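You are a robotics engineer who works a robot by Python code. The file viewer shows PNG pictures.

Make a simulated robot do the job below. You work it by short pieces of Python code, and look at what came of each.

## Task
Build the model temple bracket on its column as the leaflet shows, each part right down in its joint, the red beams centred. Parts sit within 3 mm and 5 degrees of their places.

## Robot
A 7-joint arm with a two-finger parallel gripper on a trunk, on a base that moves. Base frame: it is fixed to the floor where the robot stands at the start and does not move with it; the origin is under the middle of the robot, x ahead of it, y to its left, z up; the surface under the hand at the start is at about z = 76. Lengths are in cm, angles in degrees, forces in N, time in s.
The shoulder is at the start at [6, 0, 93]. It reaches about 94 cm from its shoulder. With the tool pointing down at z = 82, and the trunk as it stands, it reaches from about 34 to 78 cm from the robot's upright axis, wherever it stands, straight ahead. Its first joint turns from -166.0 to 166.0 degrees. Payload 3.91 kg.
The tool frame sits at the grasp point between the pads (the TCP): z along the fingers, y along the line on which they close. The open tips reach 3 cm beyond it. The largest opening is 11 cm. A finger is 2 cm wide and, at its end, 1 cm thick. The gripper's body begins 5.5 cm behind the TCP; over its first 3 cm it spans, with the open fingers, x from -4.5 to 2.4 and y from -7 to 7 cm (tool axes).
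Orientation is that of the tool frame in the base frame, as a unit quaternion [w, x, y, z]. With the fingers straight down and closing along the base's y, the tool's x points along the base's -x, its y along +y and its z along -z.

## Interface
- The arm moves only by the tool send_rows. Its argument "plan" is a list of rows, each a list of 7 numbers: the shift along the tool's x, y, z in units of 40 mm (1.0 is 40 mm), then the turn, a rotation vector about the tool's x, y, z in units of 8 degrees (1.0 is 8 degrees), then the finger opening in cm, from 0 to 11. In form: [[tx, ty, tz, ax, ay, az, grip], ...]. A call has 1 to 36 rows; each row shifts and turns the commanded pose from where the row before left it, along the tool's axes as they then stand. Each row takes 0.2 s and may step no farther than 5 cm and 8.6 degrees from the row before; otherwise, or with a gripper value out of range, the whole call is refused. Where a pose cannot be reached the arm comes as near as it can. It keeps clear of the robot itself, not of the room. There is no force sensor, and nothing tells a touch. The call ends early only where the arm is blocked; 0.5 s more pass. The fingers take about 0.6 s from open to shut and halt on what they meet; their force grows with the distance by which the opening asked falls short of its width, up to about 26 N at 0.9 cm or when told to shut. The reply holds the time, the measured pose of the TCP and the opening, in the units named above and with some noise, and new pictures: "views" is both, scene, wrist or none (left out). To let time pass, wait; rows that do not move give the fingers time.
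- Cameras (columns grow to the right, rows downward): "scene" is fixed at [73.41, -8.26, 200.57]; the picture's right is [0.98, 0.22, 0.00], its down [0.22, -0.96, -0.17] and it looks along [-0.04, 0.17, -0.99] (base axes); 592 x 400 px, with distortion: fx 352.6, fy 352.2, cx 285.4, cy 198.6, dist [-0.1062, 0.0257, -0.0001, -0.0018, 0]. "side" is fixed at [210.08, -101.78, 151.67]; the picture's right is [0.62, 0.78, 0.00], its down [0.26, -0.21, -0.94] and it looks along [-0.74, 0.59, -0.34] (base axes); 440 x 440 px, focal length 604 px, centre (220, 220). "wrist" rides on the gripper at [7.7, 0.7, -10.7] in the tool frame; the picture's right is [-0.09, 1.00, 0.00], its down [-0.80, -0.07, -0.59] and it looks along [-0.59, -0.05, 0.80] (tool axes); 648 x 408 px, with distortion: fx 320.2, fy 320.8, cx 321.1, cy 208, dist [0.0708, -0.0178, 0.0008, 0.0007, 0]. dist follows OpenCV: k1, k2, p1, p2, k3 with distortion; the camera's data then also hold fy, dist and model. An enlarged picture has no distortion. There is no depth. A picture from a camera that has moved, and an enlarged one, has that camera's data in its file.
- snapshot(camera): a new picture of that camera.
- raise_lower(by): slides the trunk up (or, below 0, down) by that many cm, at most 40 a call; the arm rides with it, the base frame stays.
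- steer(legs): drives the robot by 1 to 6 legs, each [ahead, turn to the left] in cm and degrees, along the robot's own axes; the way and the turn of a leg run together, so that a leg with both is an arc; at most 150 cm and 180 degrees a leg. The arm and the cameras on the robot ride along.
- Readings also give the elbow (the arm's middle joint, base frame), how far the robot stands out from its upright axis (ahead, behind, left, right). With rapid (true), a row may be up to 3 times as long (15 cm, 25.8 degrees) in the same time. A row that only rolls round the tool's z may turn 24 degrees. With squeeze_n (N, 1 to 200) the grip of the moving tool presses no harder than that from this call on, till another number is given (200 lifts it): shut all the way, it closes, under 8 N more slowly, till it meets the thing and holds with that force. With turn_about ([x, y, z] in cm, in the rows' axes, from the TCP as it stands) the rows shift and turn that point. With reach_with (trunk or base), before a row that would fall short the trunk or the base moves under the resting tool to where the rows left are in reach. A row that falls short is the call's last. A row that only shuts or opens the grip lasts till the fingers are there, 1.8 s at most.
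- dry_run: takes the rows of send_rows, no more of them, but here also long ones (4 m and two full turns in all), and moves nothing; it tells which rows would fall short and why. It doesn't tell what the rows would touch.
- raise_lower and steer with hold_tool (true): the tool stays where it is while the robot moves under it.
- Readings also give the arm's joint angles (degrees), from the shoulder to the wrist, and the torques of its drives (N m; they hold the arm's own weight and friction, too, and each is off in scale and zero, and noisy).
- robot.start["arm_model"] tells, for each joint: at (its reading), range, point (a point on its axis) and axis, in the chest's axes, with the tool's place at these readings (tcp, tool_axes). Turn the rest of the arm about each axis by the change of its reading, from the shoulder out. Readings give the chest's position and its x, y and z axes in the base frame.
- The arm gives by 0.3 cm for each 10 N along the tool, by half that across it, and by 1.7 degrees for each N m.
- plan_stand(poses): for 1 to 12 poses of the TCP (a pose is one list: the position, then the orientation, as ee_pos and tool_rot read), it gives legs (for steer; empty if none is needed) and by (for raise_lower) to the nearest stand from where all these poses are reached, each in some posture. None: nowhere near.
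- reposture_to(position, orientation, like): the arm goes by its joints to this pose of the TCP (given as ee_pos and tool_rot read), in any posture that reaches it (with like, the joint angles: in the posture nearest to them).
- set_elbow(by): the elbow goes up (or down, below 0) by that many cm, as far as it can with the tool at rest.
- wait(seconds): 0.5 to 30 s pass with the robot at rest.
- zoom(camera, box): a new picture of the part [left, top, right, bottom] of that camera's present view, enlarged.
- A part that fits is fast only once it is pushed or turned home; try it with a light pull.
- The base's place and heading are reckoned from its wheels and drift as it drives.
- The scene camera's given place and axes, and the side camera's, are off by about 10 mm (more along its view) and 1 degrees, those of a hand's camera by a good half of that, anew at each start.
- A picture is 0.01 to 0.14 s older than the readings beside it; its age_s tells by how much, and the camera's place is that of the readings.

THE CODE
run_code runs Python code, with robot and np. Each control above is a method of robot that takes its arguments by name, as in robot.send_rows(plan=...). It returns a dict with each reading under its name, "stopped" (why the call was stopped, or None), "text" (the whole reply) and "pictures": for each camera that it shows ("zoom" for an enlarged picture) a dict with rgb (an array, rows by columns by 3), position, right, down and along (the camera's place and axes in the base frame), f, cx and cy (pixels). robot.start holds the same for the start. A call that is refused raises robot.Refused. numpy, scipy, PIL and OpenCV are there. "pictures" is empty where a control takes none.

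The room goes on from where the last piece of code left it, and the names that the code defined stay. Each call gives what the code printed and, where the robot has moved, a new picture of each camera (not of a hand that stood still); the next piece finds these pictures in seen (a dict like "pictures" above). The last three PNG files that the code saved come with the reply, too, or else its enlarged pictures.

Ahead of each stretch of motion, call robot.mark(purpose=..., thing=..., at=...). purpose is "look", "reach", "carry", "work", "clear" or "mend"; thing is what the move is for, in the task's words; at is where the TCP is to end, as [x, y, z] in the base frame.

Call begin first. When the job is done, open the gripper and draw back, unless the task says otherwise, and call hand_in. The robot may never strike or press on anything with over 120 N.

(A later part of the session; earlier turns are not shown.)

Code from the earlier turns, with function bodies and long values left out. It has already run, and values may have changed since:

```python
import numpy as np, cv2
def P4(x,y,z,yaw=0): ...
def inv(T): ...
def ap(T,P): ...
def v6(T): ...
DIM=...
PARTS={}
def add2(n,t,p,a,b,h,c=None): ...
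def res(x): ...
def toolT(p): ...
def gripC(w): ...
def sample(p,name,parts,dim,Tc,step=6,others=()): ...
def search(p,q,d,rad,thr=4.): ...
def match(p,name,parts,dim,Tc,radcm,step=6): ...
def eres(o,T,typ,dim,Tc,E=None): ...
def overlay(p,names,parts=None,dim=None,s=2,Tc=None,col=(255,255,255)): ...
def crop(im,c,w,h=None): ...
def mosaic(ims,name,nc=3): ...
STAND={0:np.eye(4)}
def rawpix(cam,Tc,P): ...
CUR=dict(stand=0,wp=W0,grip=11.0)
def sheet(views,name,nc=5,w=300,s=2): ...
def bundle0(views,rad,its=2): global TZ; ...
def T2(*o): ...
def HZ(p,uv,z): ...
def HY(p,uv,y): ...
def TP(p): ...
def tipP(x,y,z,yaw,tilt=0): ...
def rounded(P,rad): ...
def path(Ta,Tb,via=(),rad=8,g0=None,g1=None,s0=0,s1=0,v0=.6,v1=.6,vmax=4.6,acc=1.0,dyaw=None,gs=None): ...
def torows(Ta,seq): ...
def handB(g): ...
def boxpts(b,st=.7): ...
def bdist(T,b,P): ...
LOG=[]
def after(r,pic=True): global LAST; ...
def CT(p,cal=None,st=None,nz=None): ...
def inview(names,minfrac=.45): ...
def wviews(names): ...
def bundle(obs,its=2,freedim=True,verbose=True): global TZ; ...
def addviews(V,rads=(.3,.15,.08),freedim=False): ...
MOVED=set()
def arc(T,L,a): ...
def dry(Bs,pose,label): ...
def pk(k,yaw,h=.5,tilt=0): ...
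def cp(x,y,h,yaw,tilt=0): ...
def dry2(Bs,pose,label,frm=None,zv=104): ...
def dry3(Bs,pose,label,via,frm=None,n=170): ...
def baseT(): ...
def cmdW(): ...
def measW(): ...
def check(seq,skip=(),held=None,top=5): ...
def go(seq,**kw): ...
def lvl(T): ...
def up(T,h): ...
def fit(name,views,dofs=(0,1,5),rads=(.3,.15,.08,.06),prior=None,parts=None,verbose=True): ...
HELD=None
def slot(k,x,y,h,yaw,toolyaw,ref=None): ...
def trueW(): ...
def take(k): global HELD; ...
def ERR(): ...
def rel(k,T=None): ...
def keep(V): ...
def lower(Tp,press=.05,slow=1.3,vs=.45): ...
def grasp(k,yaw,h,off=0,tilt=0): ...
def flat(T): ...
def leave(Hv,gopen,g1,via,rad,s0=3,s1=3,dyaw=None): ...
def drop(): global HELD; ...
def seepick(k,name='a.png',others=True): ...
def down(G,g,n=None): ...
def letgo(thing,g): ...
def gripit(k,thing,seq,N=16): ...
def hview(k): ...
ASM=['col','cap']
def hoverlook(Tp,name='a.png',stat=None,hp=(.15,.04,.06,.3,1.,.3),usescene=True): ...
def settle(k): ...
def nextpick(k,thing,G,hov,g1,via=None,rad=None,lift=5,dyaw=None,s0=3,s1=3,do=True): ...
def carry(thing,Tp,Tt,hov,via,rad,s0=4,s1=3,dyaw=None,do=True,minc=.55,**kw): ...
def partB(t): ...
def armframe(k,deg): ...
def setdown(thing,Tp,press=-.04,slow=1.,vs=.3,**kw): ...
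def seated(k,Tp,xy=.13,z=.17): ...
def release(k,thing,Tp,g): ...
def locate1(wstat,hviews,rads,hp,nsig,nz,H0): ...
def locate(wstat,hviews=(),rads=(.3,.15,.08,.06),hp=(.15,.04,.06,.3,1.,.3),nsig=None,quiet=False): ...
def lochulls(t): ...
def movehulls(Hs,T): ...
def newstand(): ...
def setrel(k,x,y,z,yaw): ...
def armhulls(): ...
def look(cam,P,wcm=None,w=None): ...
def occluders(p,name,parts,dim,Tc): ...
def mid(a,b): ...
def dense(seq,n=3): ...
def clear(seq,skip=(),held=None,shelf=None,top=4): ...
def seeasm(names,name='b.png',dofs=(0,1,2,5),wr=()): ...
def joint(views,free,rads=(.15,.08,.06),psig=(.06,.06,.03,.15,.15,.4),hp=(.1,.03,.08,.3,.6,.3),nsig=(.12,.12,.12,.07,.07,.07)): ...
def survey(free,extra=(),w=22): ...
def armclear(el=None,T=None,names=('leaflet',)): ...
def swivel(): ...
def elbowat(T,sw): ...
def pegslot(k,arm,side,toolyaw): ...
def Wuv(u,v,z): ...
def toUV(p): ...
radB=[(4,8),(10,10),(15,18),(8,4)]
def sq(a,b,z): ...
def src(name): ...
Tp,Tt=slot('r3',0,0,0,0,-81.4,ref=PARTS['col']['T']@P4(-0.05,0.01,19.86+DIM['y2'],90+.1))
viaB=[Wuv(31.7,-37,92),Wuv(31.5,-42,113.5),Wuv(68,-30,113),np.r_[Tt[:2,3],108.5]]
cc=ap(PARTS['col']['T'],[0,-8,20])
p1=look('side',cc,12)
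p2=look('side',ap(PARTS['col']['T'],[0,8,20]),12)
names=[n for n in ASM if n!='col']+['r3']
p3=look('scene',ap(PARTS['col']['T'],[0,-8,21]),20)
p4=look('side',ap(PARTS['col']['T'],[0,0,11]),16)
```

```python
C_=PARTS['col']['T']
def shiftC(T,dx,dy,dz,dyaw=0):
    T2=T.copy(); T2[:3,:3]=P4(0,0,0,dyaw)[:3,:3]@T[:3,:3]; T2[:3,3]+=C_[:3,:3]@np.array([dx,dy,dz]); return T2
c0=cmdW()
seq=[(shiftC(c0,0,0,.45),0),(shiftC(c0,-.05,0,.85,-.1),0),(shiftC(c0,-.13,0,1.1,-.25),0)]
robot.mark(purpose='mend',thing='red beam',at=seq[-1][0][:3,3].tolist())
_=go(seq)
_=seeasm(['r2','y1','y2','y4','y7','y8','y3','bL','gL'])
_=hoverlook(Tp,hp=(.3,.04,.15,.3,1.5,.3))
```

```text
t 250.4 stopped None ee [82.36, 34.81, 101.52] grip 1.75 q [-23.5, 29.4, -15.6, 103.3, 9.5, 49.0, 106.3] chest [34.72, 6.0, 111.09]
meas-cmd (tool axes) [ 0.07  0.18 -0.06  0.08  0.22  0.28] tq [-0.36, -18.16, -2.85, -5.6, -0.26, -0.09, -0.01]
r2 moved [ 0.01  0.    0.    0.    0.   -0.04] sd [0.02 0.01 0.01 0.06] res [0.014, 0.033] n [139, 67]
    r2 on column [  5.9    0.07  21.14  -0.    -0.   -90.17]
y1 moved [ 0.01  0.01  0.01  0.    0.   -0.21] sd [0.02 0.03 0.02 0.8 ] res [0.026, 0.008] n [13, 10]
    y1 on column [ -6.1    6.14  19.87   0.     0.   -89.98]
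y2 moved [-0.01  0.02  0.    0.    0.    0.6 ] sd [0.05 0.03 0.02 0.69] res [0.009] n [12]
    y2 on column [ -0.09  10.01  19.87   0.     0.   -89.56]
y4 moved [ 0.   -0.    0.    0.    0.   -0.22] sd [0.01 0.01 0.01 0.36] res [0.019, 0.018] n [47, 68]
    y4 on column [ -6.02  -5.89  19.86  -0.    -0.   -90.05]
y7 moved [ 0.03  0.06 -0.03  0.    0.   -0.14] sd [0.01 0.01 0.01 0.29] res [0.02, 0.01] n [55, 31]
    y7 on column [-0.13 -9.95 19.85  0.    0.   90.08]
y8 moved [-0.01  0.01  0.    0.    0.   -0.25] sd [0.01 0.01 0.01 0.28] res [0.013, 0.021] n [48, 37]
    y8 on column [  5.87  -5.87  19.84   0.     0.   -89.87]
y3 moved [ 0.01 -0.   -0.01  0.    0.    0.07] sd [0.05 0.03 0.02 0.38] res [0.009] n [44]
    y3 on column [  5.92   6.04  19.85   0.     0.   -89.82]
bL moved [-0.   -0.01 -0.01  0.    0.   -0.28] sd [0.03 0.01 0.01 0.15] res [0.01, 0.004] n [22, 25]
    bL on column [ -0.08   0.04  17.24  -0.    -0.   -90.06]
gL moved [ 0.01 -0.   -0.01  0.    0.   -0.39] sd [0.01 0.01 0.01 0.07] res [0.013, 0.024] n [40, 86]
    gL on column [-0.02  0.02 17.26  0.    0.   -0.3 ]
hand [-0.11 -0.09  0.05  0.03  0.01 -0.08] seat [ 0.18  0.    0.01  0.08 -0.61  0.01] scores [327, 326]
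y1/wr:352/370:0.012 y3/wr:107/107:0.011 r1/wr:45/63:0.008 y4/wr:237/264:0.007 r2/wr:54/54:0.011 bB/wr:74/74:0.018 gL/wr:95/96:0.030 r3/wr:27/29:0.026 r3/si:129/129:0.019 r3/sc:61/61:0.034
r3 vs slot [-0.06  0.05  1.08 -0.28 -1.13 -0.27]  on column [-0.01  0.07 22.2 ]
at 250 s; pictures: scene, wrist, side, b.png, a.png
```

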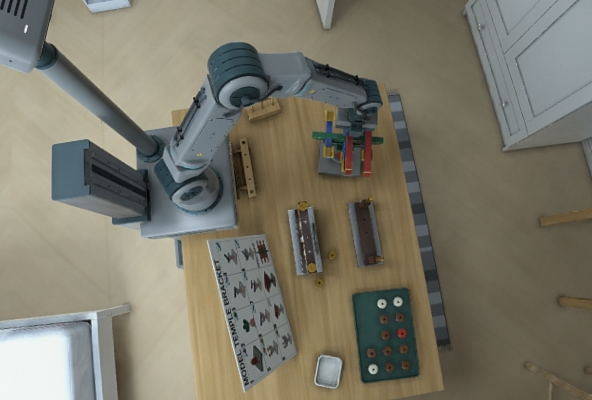

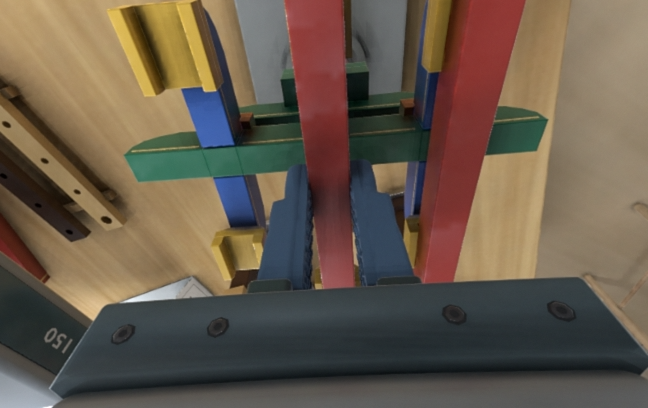

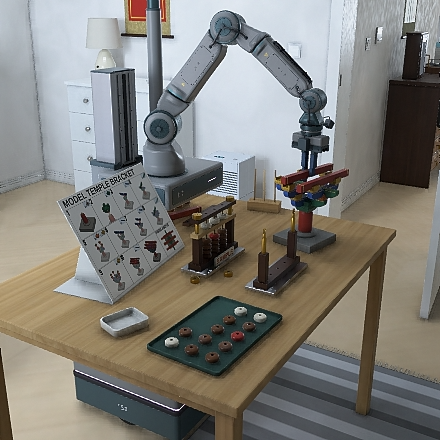

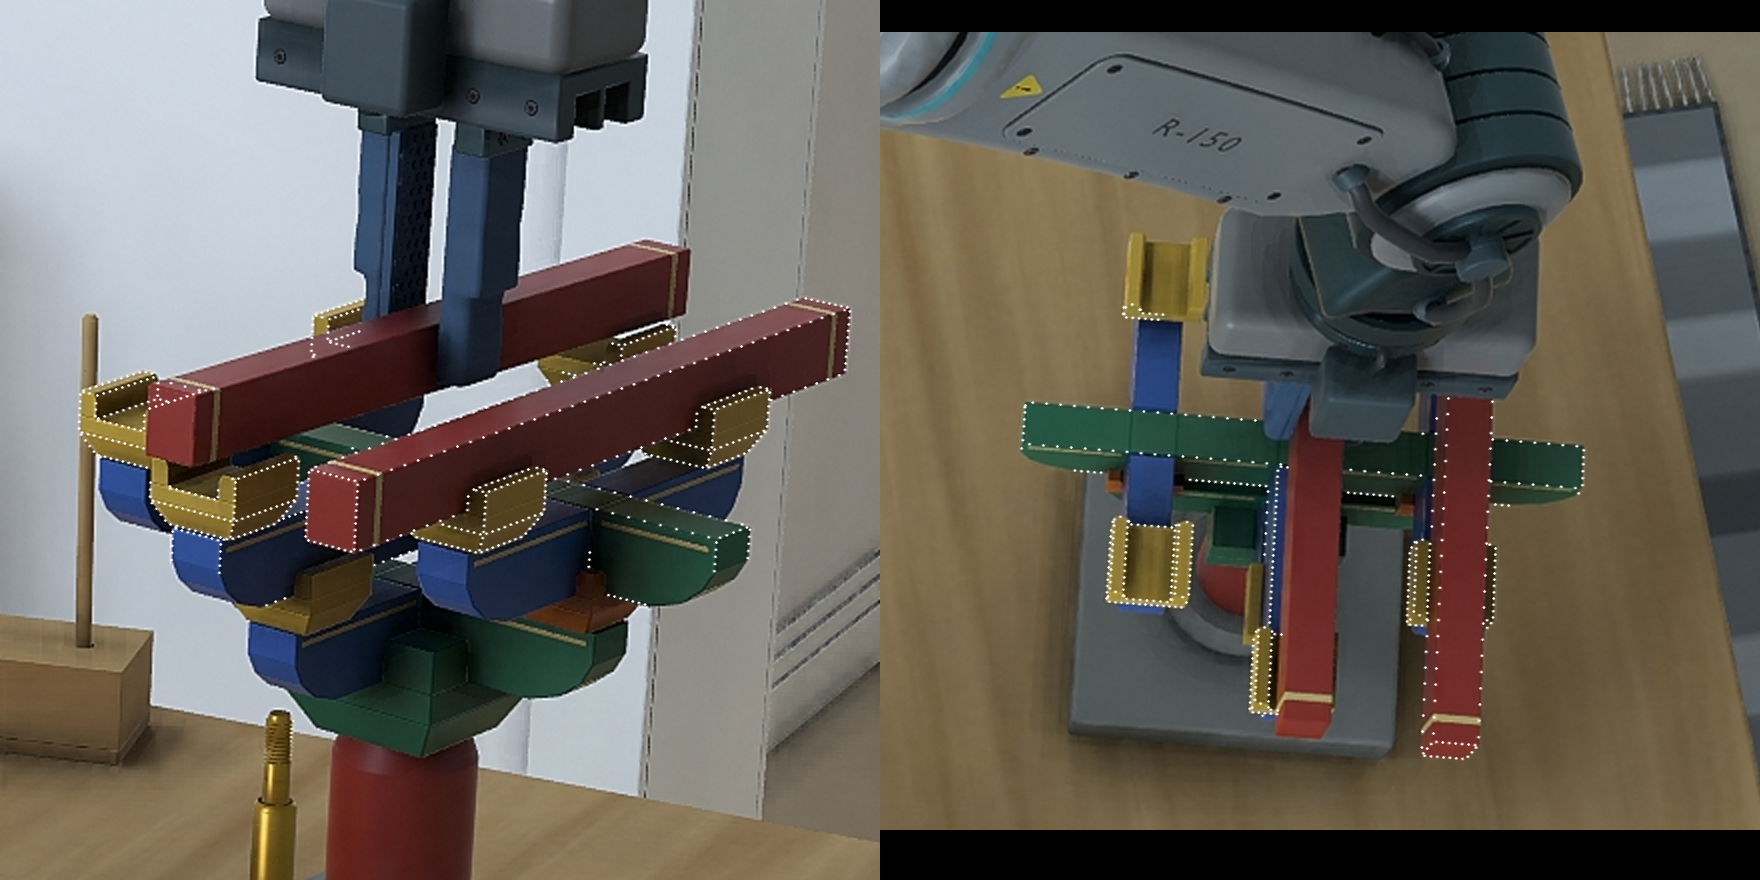

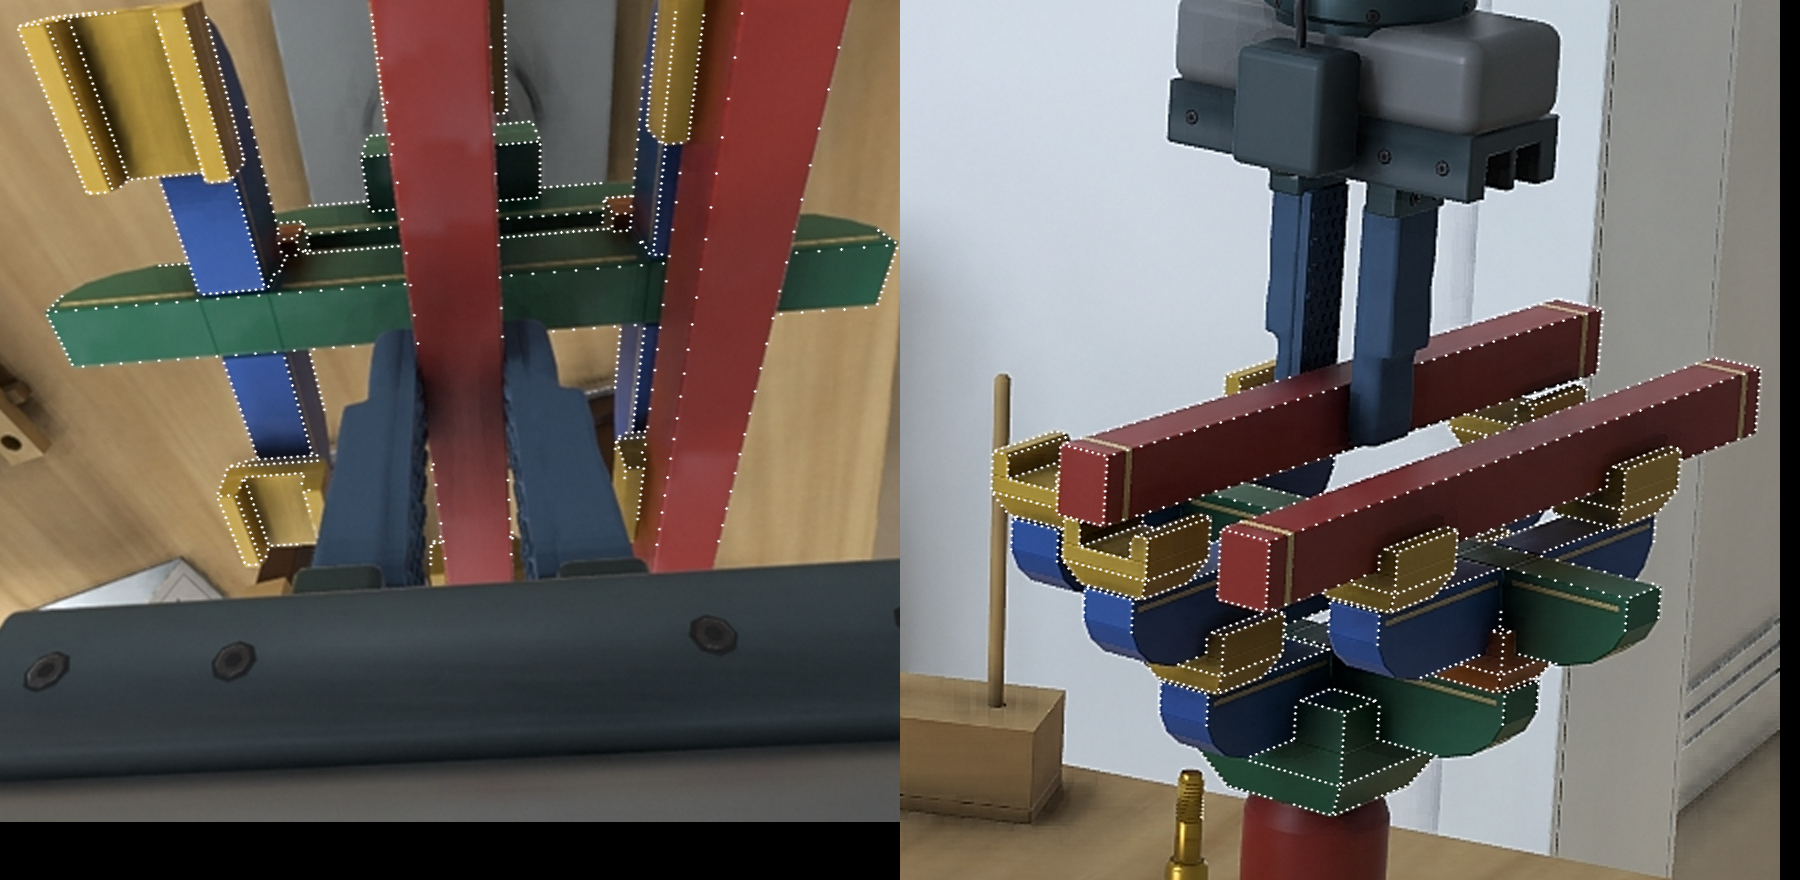

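```python
Tp,Tt=slot('r3',0,0,0,0,-81.4,ref=C_@P4(-0.10,0.01,19.86+DIM['y2'],90-.1))
Tn=Tp@inv(PARTS['r3']['T'])@cmdW()
print(v6(inv(cmdW())@Tn))
robot.mark(purpose='carry',thing='red beam',at=Tn[:3,3].tolist())
_=go([(up(Tn,1.0),0),(up(Tn,.8),0)])
_=hoverlook(Tp,hp=(.3,.04,.15,.3,1.5,.3))
```

```text
[-0.11 -0.11  1.08 -0.28  1.13 -0.07]
t 251.1 stopped None ee [82.32, 34.47, 101.37] grip 1.75 q [-22.7, 28.9, -15.0, 104.5, 10.5, 47.4, 105.0] chest [34.73, 5.98, 111.09]
meas-cmd (tool axes) [-0.11  0.1  -0.07  0.1   0.26  0.27] tq [-0.31, -17.74, -2.38, -5.67, -0.13, -0.12, -0.04]
hand [ 0.07 -0.04 -0.02 -0.13  0.04 -0.03] seat [-0.02 -0.   -0.    0.05 -0.03 -0.04] scores [329, 329]
y1/wr:339/357:0.012 y3/wr:101/102:0.010 r1/wr:42/59:0.007 y4/wr:224/253:0.006 r2/wr:53/53:0.011 bB/wr:73/73:0.017 gL/wr:97/97:0.033 r3/wr:28/29:0.030 r3/si:128/129:0.016 r3/sc:60/61:0.033
r3 vs slot [ 0.03 -0.03  0.89  0.08  0.04 -0.01]  on column [-0.13 -0.02 22.  ]
at 251 s; pictures: scene, wrist, side, a.png
```

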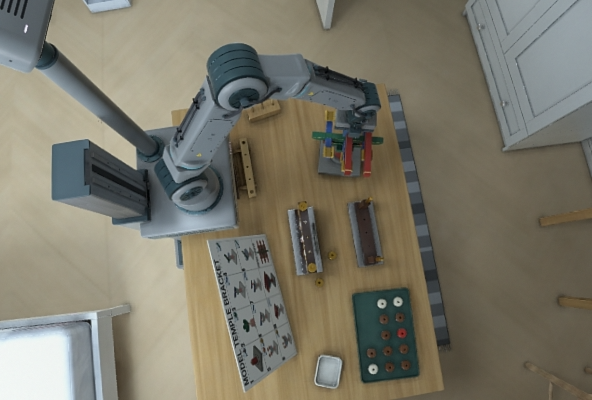

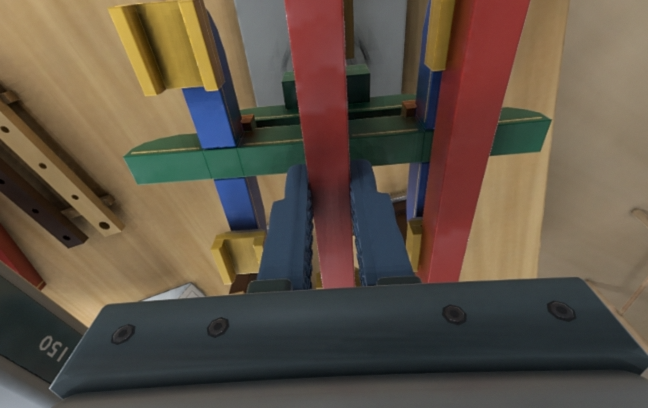

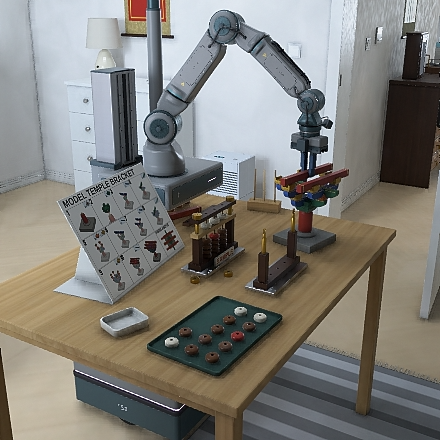

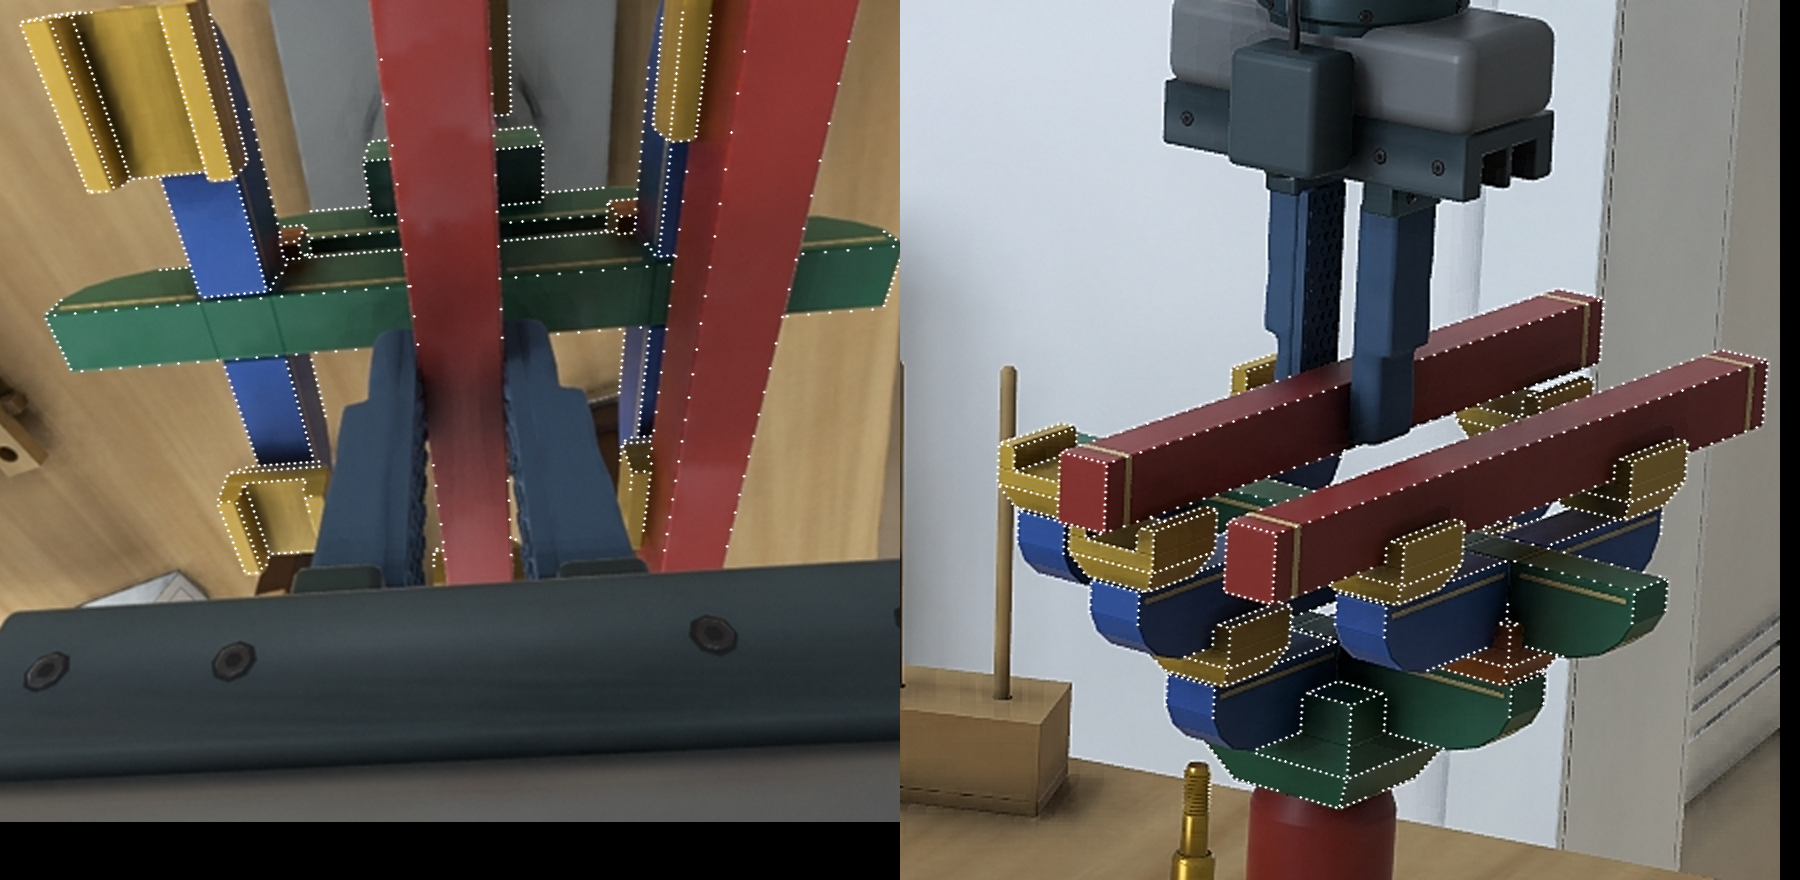

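```python
_=setdown('red beam',Tp,.0,hp=(.3,.04,.15,.3,1.5,.3))
```

```text
t 252.0 stopped None ee [82.35, 34.53, 100.53] grip 1.75 q [-22.5, 29.8, -14.9, 104.7, 10.9, 46.4, 104.8] chest [34.72, 5.97, 111.1]
meas-cmd (tool axes) [ 0.    0.01 -0.18 -0.08  0.46  0.28] tq [0.38, -16.74, -2.09, -5.06, -0.04, -0.18, -0.05]
hand [-0.03  0.07  0.04 -0.01 -0.05 -0.03] seat [ 0.01 -0.01  0.01  0.01 -0.09 -0.09] scores [330, 329]
y1/wr:365/384:0.013 y3/wr:109/109:0.006 r1/wr:36/54:0.009 y4/wr:210/233:0.009 r2/wr:50/50:0.013 bB/wr:74/74:0.016 gL/wr:96/96:0.032 r3/wr:29/29:0.028 r3/si:115/115:0.013 r3/sc:61/61:0.031
r3 vs slot [-0.03  0.01  0.04  0.06  0.01  0.09]  on column [-0.09  0.04 21.16]
at 252 s; pictures: scene, wrist, side, a.png
```

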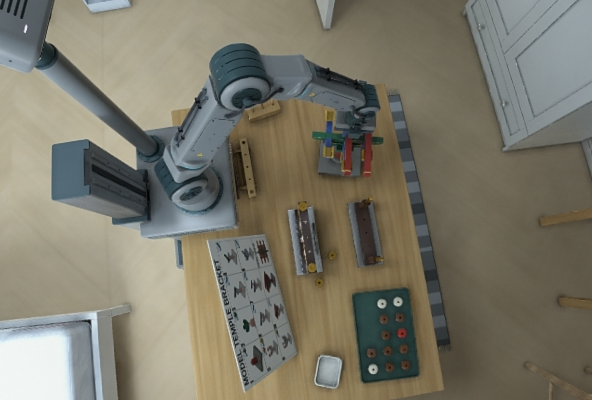

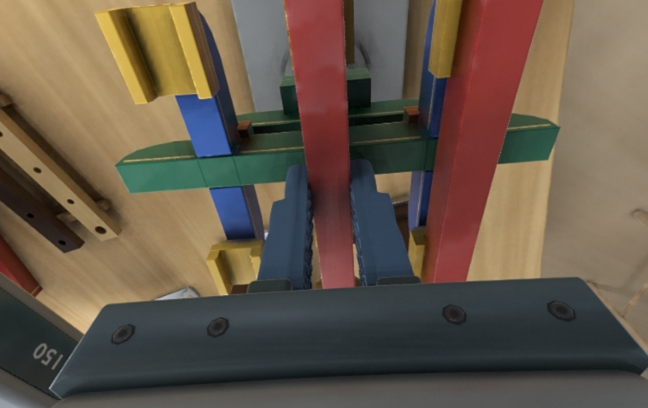

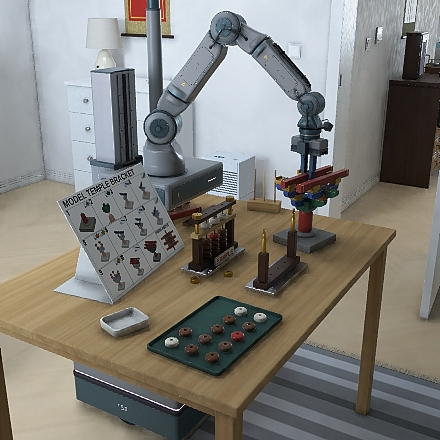

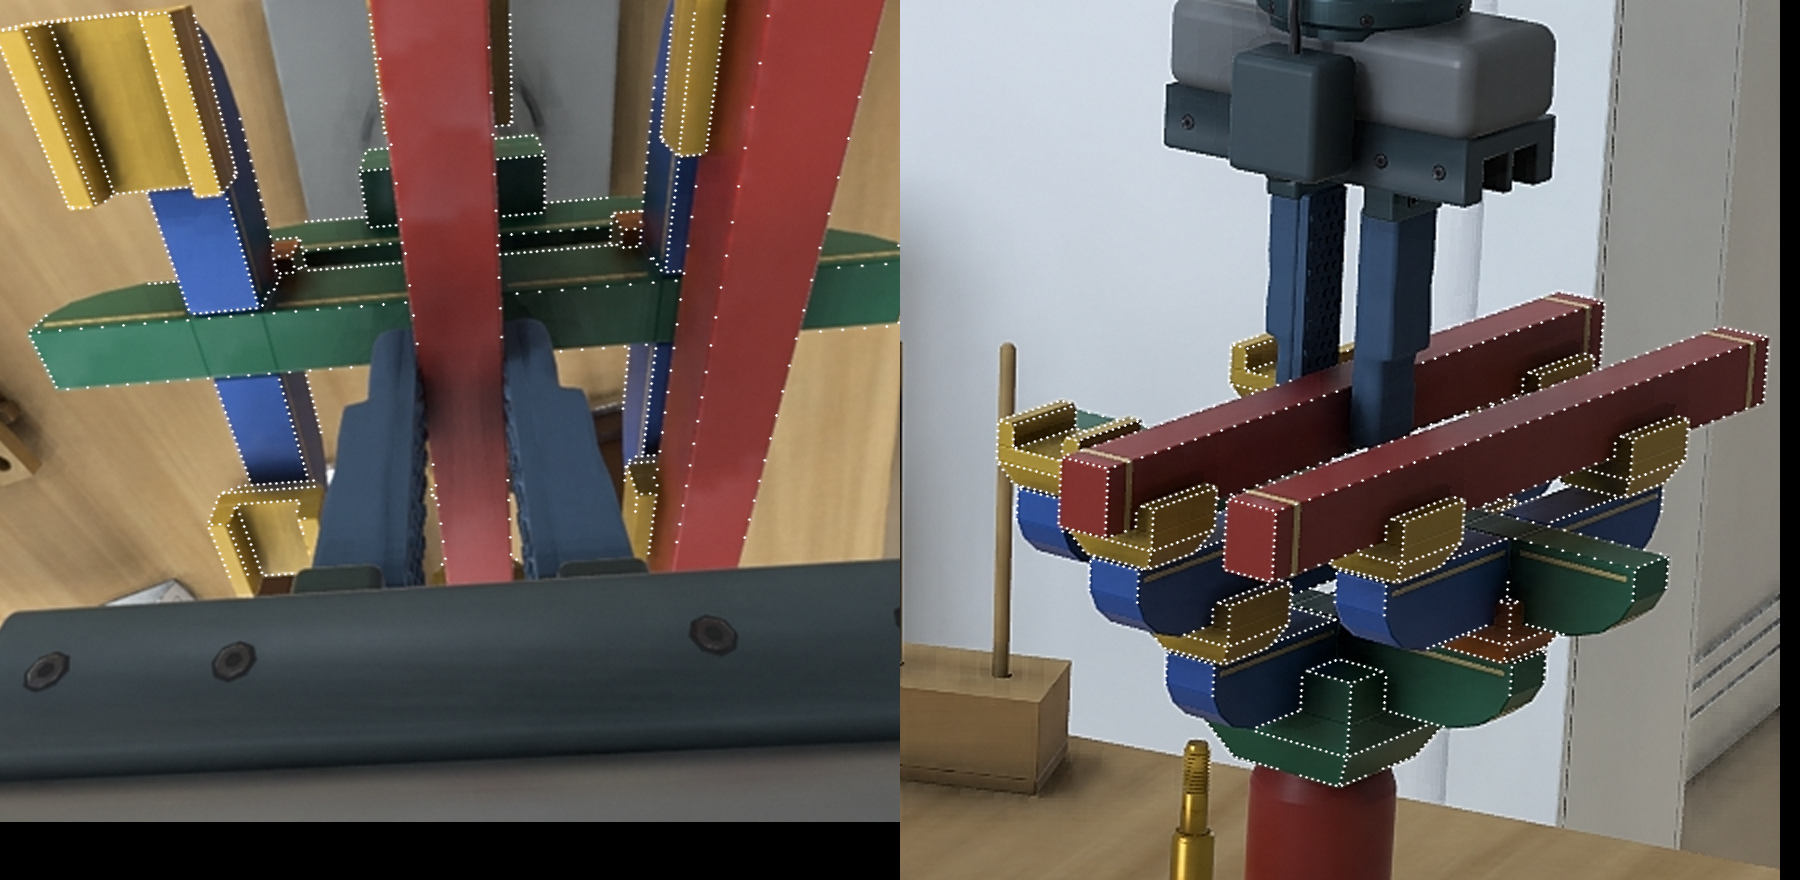

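```python
_=release('r3','red beam',Tp,3.4)
print(ASM, HELD is None)
if HELD is None:
    robot.mark(purpose='clear',thing='red beam',at=up(cmdW(),5)[:3,3].tolist())
    r=robot.raise_lower(by=5); CUR['cmd']=up(CUR['cmd'],5); after(r); print(r['text'][:300])
    print('meas-cmd',v6(inv(CUR['cmd'])@CUR['meas']).round(2))
    _=seeasm(['r3','r2','y1','y4','y7','y8'])
```

```text
t 252.7 stopped None ee [82.53, 34.48, 100.36] grip 3.46 q [-22.5, 29.9, -14.8, 104.8, 10.9, 46.3, 104.8] chest [34.72, 5.97, 111.09]
meas-cmd (tool axes) [ 0.08  0.13  0.07 -0.02  0.36  0.31] tq [-0.1, -18.05, -2.37, -5.12, -0.13, -0.13, 0.0]
['col', 'cap', 'bA', 'gS', 'o1', 'o2', 'y5', 'y6', 'bL', 'bB', 'bC', 'gL', 'y8', 'y7', 'y4', 'y3', 'y2', 'y1', 'r2', 'r3'] True
t 253.9 stopped None ee [82.49, 34.55, 105.51] grip 3.46 q [-22.5, 29.9, -14.8, 104.8, 10.9, 46.3, 104.7] chest [34.73, 5.99, 116.0]
time_s: 253.9
ee_pos: [82.49, 34.55, 105.51]
tool_rot: [-0.003, 0.655, 0.755, 0.005]
grip_width: 3.46
joint angles: [-22.5, 29.9, -14.8, 104.8, 10.9, 46.3, 104.7]
joint torques: [-0.6, -18.38, -2.79, -5.46, -0.21, 0.05, 0.06]
elbow: [57.13, 22.34, 147.19]
trunk travel left (down, up): [-60.6, 0.4]
r
meas-cmd [ 0.05  0.31  0.09 -0.11  0.4   0.36]
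r3 moved [-0.01 -0.    0.03  0.    0.    0.08] sd [0.02 0.01 0.01 0.06] res [0.012, 0.03] n [137, 70]
    r3 on column [ -0.09   0.06  21.14   0.     0.   -89.93]
r2 moved [ 0.01 -0.    0.    0.    0.   -0.02] sd [0.02 0.01 0.01 0.07] res [0.015, 0.031] n [120, 71]
    r2 on column [  5.9    0.07  21.14  -0.    -0.   -90.19]
y1 moved [-0.    0.   -0.    0.    0.    0.07] sd [0.01 0.01 0.01 0.4 ] res [0.016, 0.019] n [45, 27]
    y1 on column [ -6.09   6.14  19.87   0.     0.   -89.91]
y4 moved [ 0.01 -0.    0.01  0.    0.    0.03] sd [0.01 0.01 0.01 0.34] res [0.017, 0.019] n [61, 68]
    y4 on column [ -6.02  -5.89  19.87  -0.    -0.   -90.02]
y7 moved [ 0.01 -0.01  0.02  0.    0.    0.02] sd [0.01 0.01 0.01 0.28] res [0.027, 0.015] n [49, 38]
    y7 on column [-0.12 -9.94 19.87  0.    0.   90.1 ]
y8 moved [ 0.01 -0.   -0.    0.    0.    0.14] sd [0.01 0.01 0.01 0.3 ] res [0.023, 0.016] n [47, 37]
    y8 on column [  5.87  -5.88  19.84   0.     0.   -89.73]
at 254 s; pictures: scene, wrist, side, b.png
```

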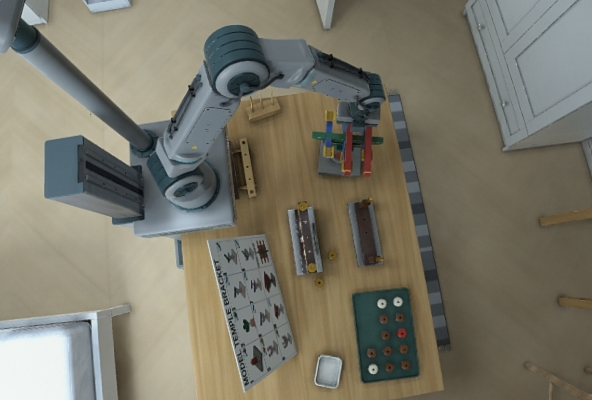

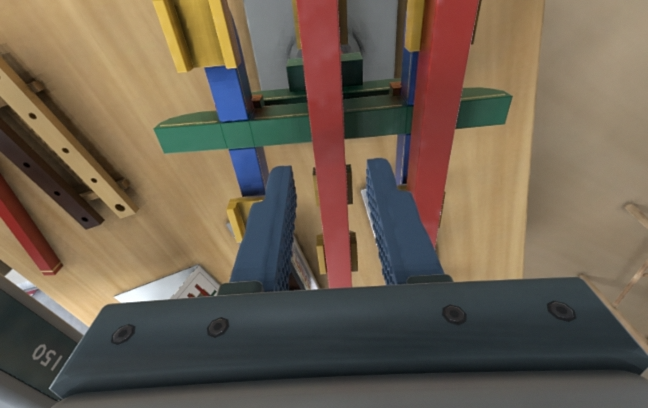

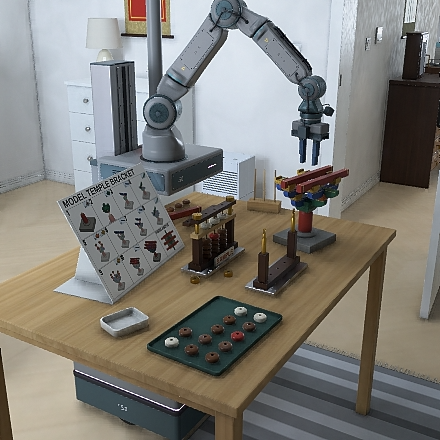

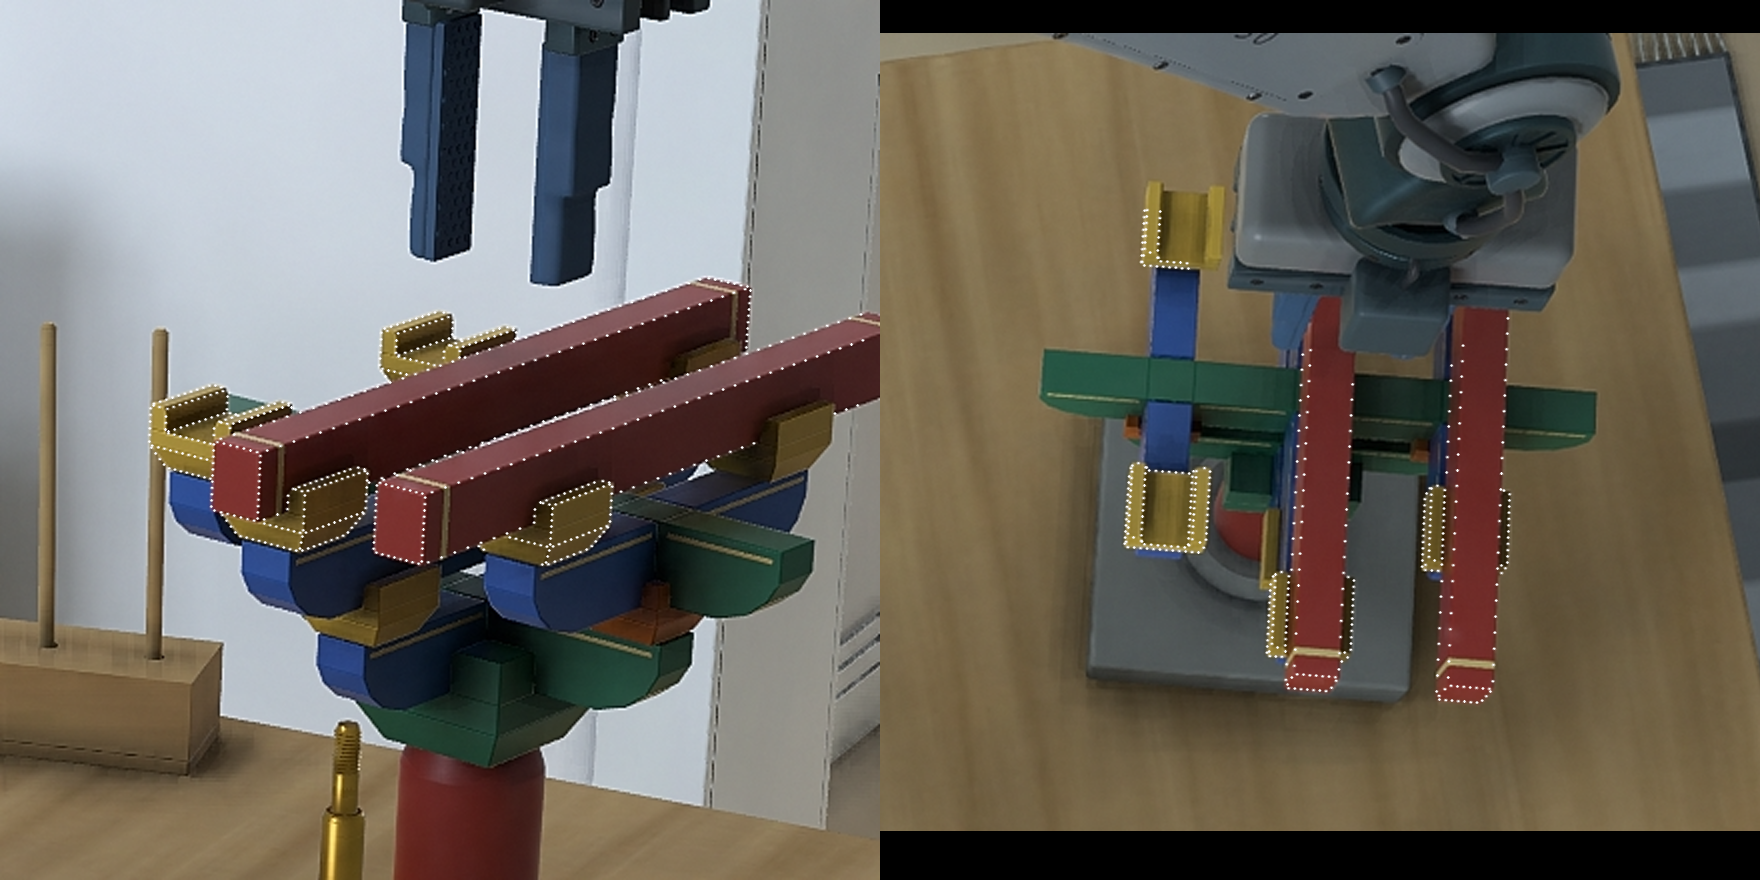

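```python
G=grasp('r1',-86.9,.45,off=0,tilt=0)
robot.mark(purpose='reach',thing='last red beam',at=G[:3,3].tolist())
r=robot.steer(legs=[[-26.3,0]])
n_=max(STAND.keys())+1 if isinstance(STAND,dict) else len(STAND)
if isinstance(STAND,dict): STAND[n_]=STAND[CUR['stand']].copy()
else: STAND.append(STAND[CUR['stand']].copy())
CUR['stand']=n_; after(r); print(r['robot x, y, heading'], r['stopped'])
CUR['cmd']=lvl(CUR['meas'])
print(np.round(toUV(baseT()[:3,3]),1), np.round(toUV(measW()[:3,3]),1))
print(inview([n for n in PARTS if n not in MOVED or n in ASM],.25))
```

```text
t 256.1 stopped None ee [57.76, 25.49, 105.55] grip 3.46 q [-22.5, 29.8, -14.8, 104.8, 10.9, 46.3, 104.7] chest [10.06, -3.39, 116.02]
[9.92, -3.28, 21.0] None
[  8.3  -6.6 116. ] [ 63.5   3.2 105.3]
['r1', 'y4', 'col']
at 256 s; pictures: scene, wrist, side
```

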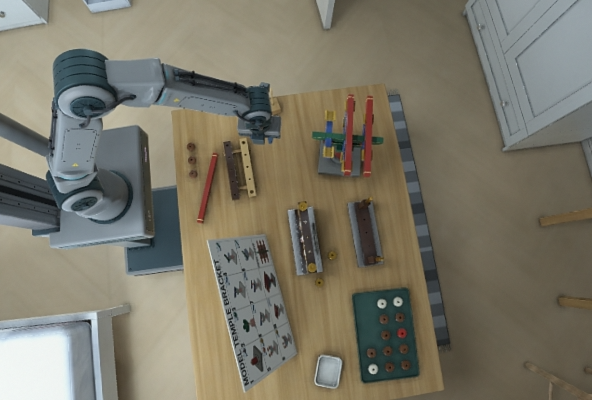

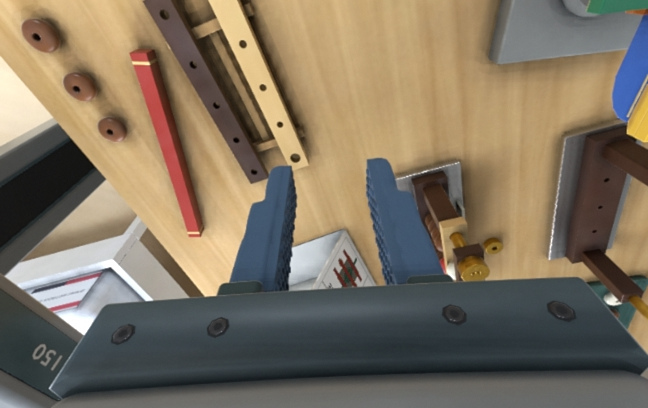

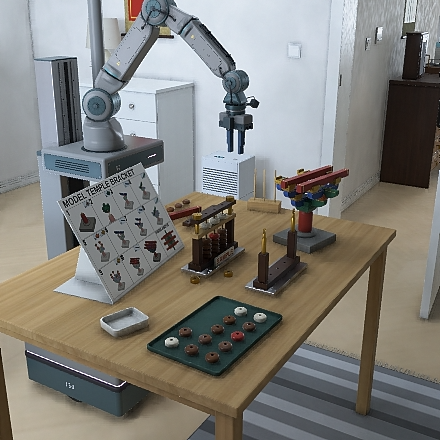

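```python
_=seeasm(['r1'],dofs=(0,1,5))
print(v6(PARTS['r1']['T']))
WV=wviews(['r1','col'])
locate(WV,rads=(.8,.4,.15,.08,.06),nsig=[.6,.6,.1,.1,.1,.6])
mosaic([overlay(WV[0][0],['r1'],s=1.5),overlay(WV[1][0],['col'],s=1.5)],'a.png',2)
```

```text
r1 moved [ 0.02 -0.03  0.    0.    0.    0.04] sd [0.02 0.01 0.05] res [0.024, 0.011] n [90, 133]
    r1 on column [-46.66 -15.9    0.    -0.    -0.   -95.44]
[ 38.87  12.19  75.91   0.     0.   -86.91]
hand [-0.32 -0.22 -0.14  0.02  0.01 -0.05] seat [0. 0. 0. 0. 0. 0.] scores [87, 87]
r1/wr:116/116:0.007 col/wr:67/68:0.015
at 256 s; pictures: b.png, a.png
```

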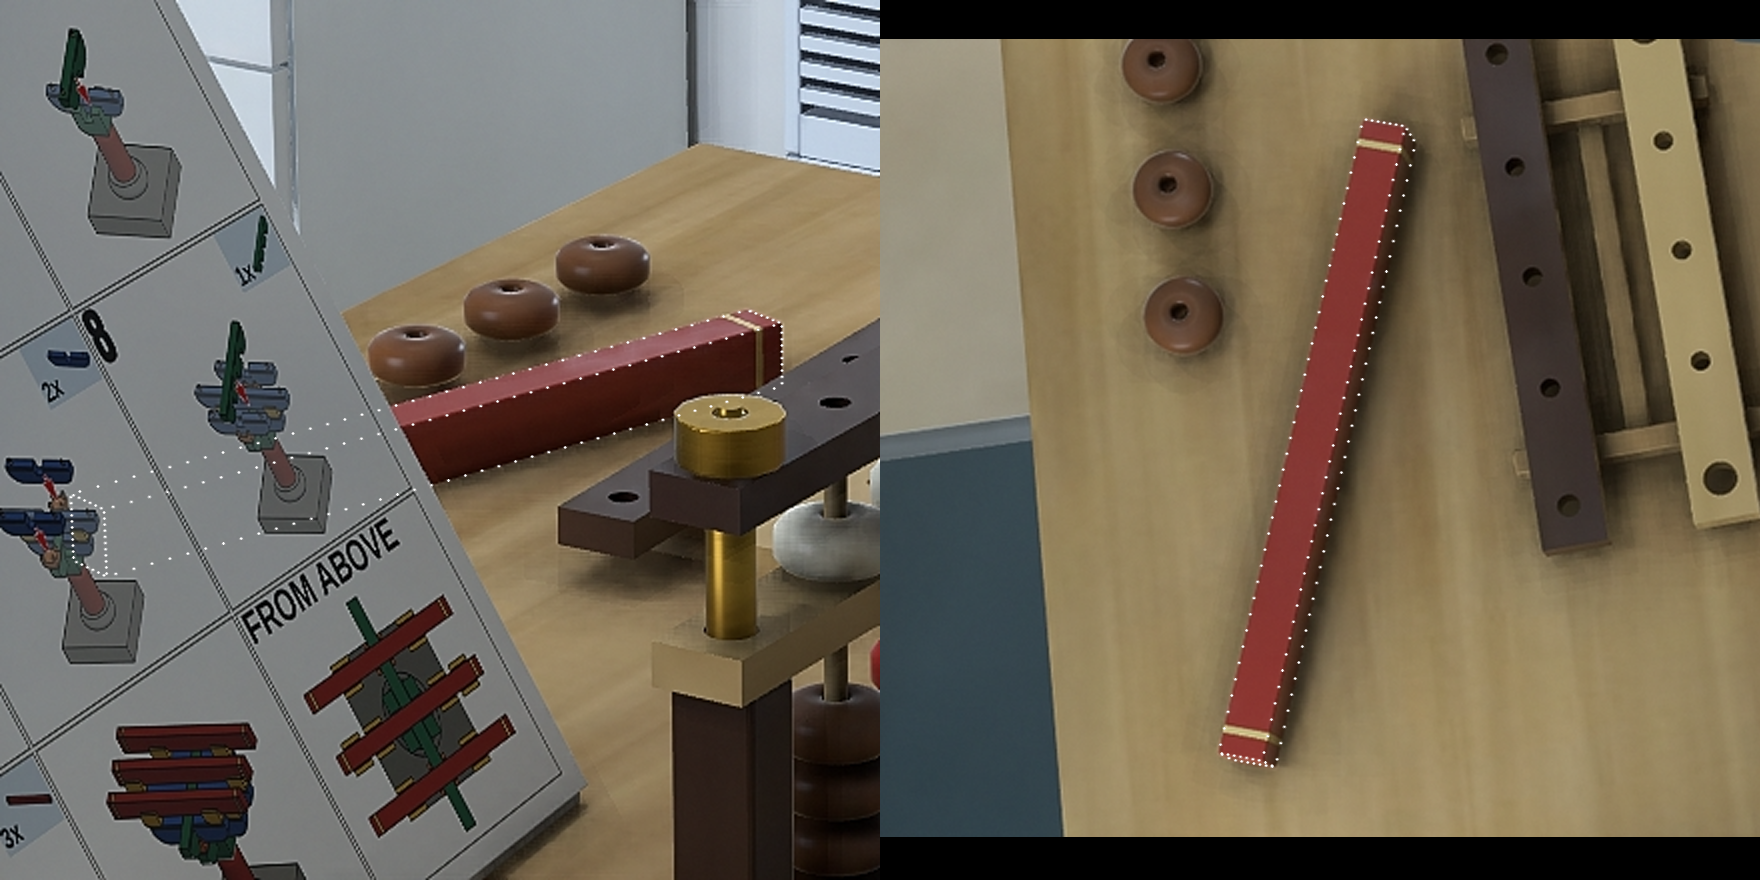

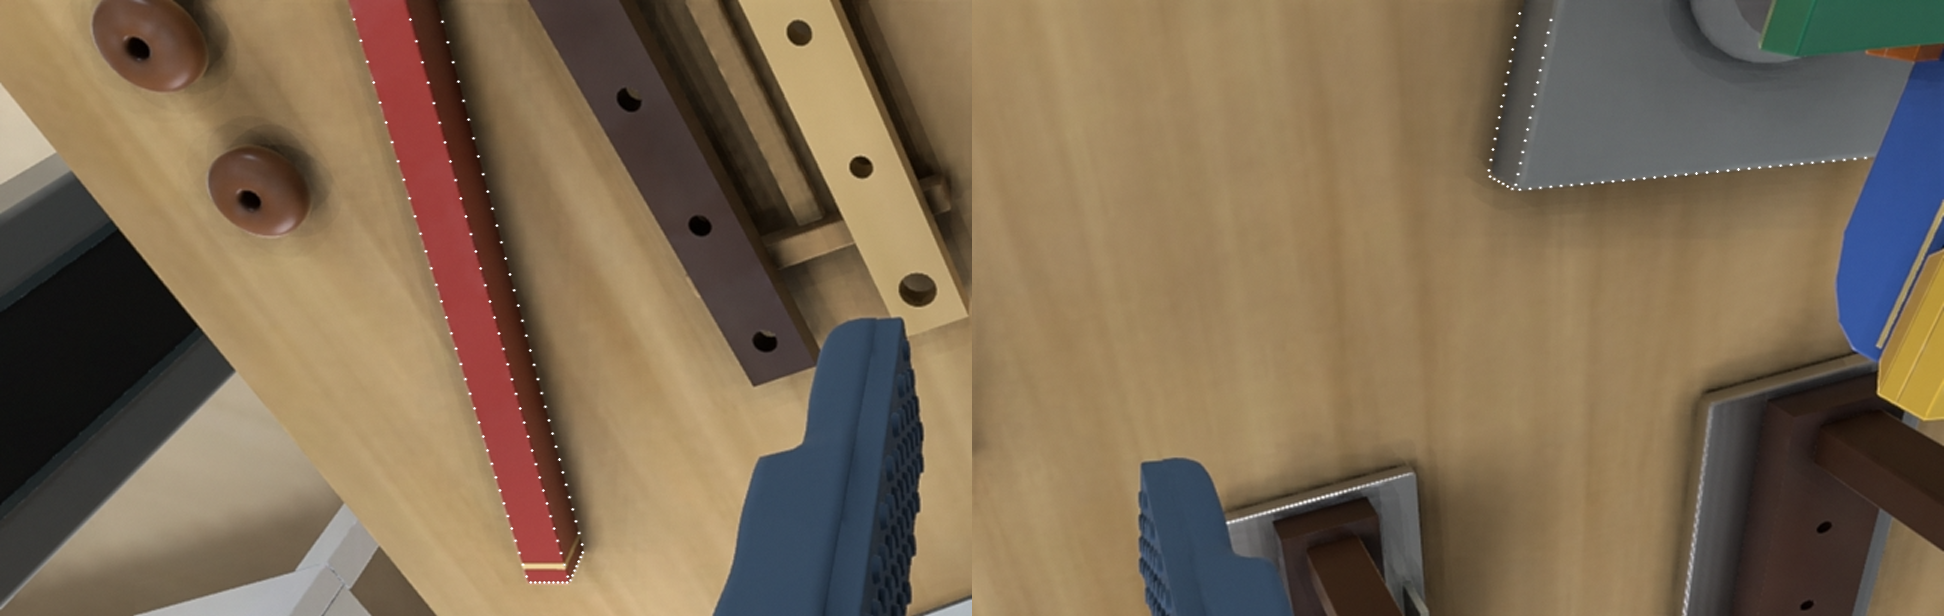

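```python
Lold=LOG[-2]; 
def Bodo(r_): x,y,h=r_['robot x, y, heading']; return P4(x,y,0,h)
cmd_old=up(LOG[-2]['cmd'],0)
print('old cmd tilt',np.round(np.degrees(np.arcsin(cmd_old[:2,2])),2),'meas tilt',np.round(np.degrees(np.arcsin(CUR['meas'][:2,2])),2), 'z',cmd_old[2,3])
cmd_ride=Bodo(LOG[-1]['r'])@inv(Bodo(LOG[-2]['r']))@cmd_old
print('meas vs riding cmd',v6(inv(cmd_ride)@CUR['meas']).round(2))
newstand()
CUR['cmd']=cmd_ride
print(np.round(toUV(baseT()[:3,3]),1), np.round(toUV(cmdW()[:3,3]),1))
c=cmdW()[:3,3]
G=grasp('r1',-86.9,.45,off=0,tilt=0)
viaA=[Wuv(45.5,-1.5,96),Wuv(41.3,-2.5,86)]; radA=[(10,6),(3,2.5)]
seq=path(cmdW(),up(G,3.4),via=viaA,rad=radA,g0=3.4,g1=4,s0=0,s1=2,v0=.7,v1=.8)
shW=ap(baseT(),[6,0,0])
for i in range(len(seq)-1):
    T=seq[i][0]; wq=T[:3,3]-20.5*T[:3,2]
    print(i,np.round(toUV(T[:3,3]),1),round(np.linalg.norm(wq-shW),1),clear(seq[i:i+2],skip=('r1',),shelf=baseT(),top=2))
Te=TP([*ap(C_,[-6,0,0])[:2],100.4,-81.4,0])
viaB=[Wuv(41.2,-2.5,85),Wuv(48,-1,101),Wuv(68,2,105.5),np.r_[Te[:2,3],105.5]]; radB=[(3,4),(8,8),(8,7),(7,3)]
s2_=path(G,Te,via=viaB,rad=radB,g0=3.6,g1=3.6,s0=3,s1=3)
print(len(seq),len(s2_),[round(np.linalg.norm(T[:3,3]-20.5*T[:3,2]-shW),1) for T,_ in s2_])
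_=check(seq+[(G,4)]+s2_,skip=('r1',))
```

```text
old cmd tilt [0.17 0.47] meas tilt [0.19 0.95] z 105.37952093043755
meas vs riding cmd [-0.03  0.39  0.07 -0.09  0.47  0.41]
stand [ 0.07 -0.35  0.    0.    0.    0.2 ] [ 0.    0.   -0.14  0.02  0.01  0.  ]
[  8.  -7. 116.] [ 62.8   3.1 105.4]
0 [ 61.8   2.8 104.8] 49.5 [('gL', (15.1, 0.0)), ('y4', (17.4, 0.0))]
1 [ 60.    2.3 103.9] 47.5 [('gL', (16.5, 0.0)), ('sample', (18.7, 0.0))]
2 [ 57.4   1.7 102.5] 44.7 [('gL', (18.6, 0.0)), ('planks', (18.7, 1.0))]
3 [ 54.1   0.8 100.6] 41.0 [('planks', (16.5, 1.0)), ('shelf', (18.0, 1.0))]
4 [50.4 -0.2 98.4] 37.0 [('planks', (13.9, 1.0)), ('shelf', (14.2, 1.0))]
5 [46.9 -1.1 95.8] 33.4 [('planks', (10.6, 1.0)), ('shelf', (11.3, 1.0))]
6 [44.1 -1.8 92.4] 30.7 [('planks', (7.4, 1.0)), ('shelf', (9.7, 1.0))]
7 [42.5 -2.2 88.8] 29.6 [('planks', (5.4, 1.0)), ('shelf', (8.6, 1.0))]
8 [41.4 -2.5 86. ] 29.4 [('planks', (4.5, 1.0)), ('shelf', (8.1, 1.0))]
9 [40.9 -2.6 83.9] 29.6 [('planks', (4.4, 1.0)), ('shelf', (7.8, 1.0))]
11 17 [np.float64(31.0), np.float64(30.2), np.float64(29.7), np.float64(30.1), np.float64(31.4), np.float64(33.7), np.float64(37.4), np.float64(41.8), np.float64(46.4), np.float64(51.0), np.float64(55.6), np.float64(60.2), np.float64(64.7), np.float64(68.6), np.float64(70.8), np.float64(70.9), np.float64(70.8)]
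rows 29 clear [('gL', (1.7, 28.0)), ('bB', (1.9, 28.0)), ('r3', (1.9, 28.0)), ('bL', (2.8, 28.0)), ('y4', (3.4, 28.0))]
every row is in reach
at 256 s; pictures: scene, wrist, side
```

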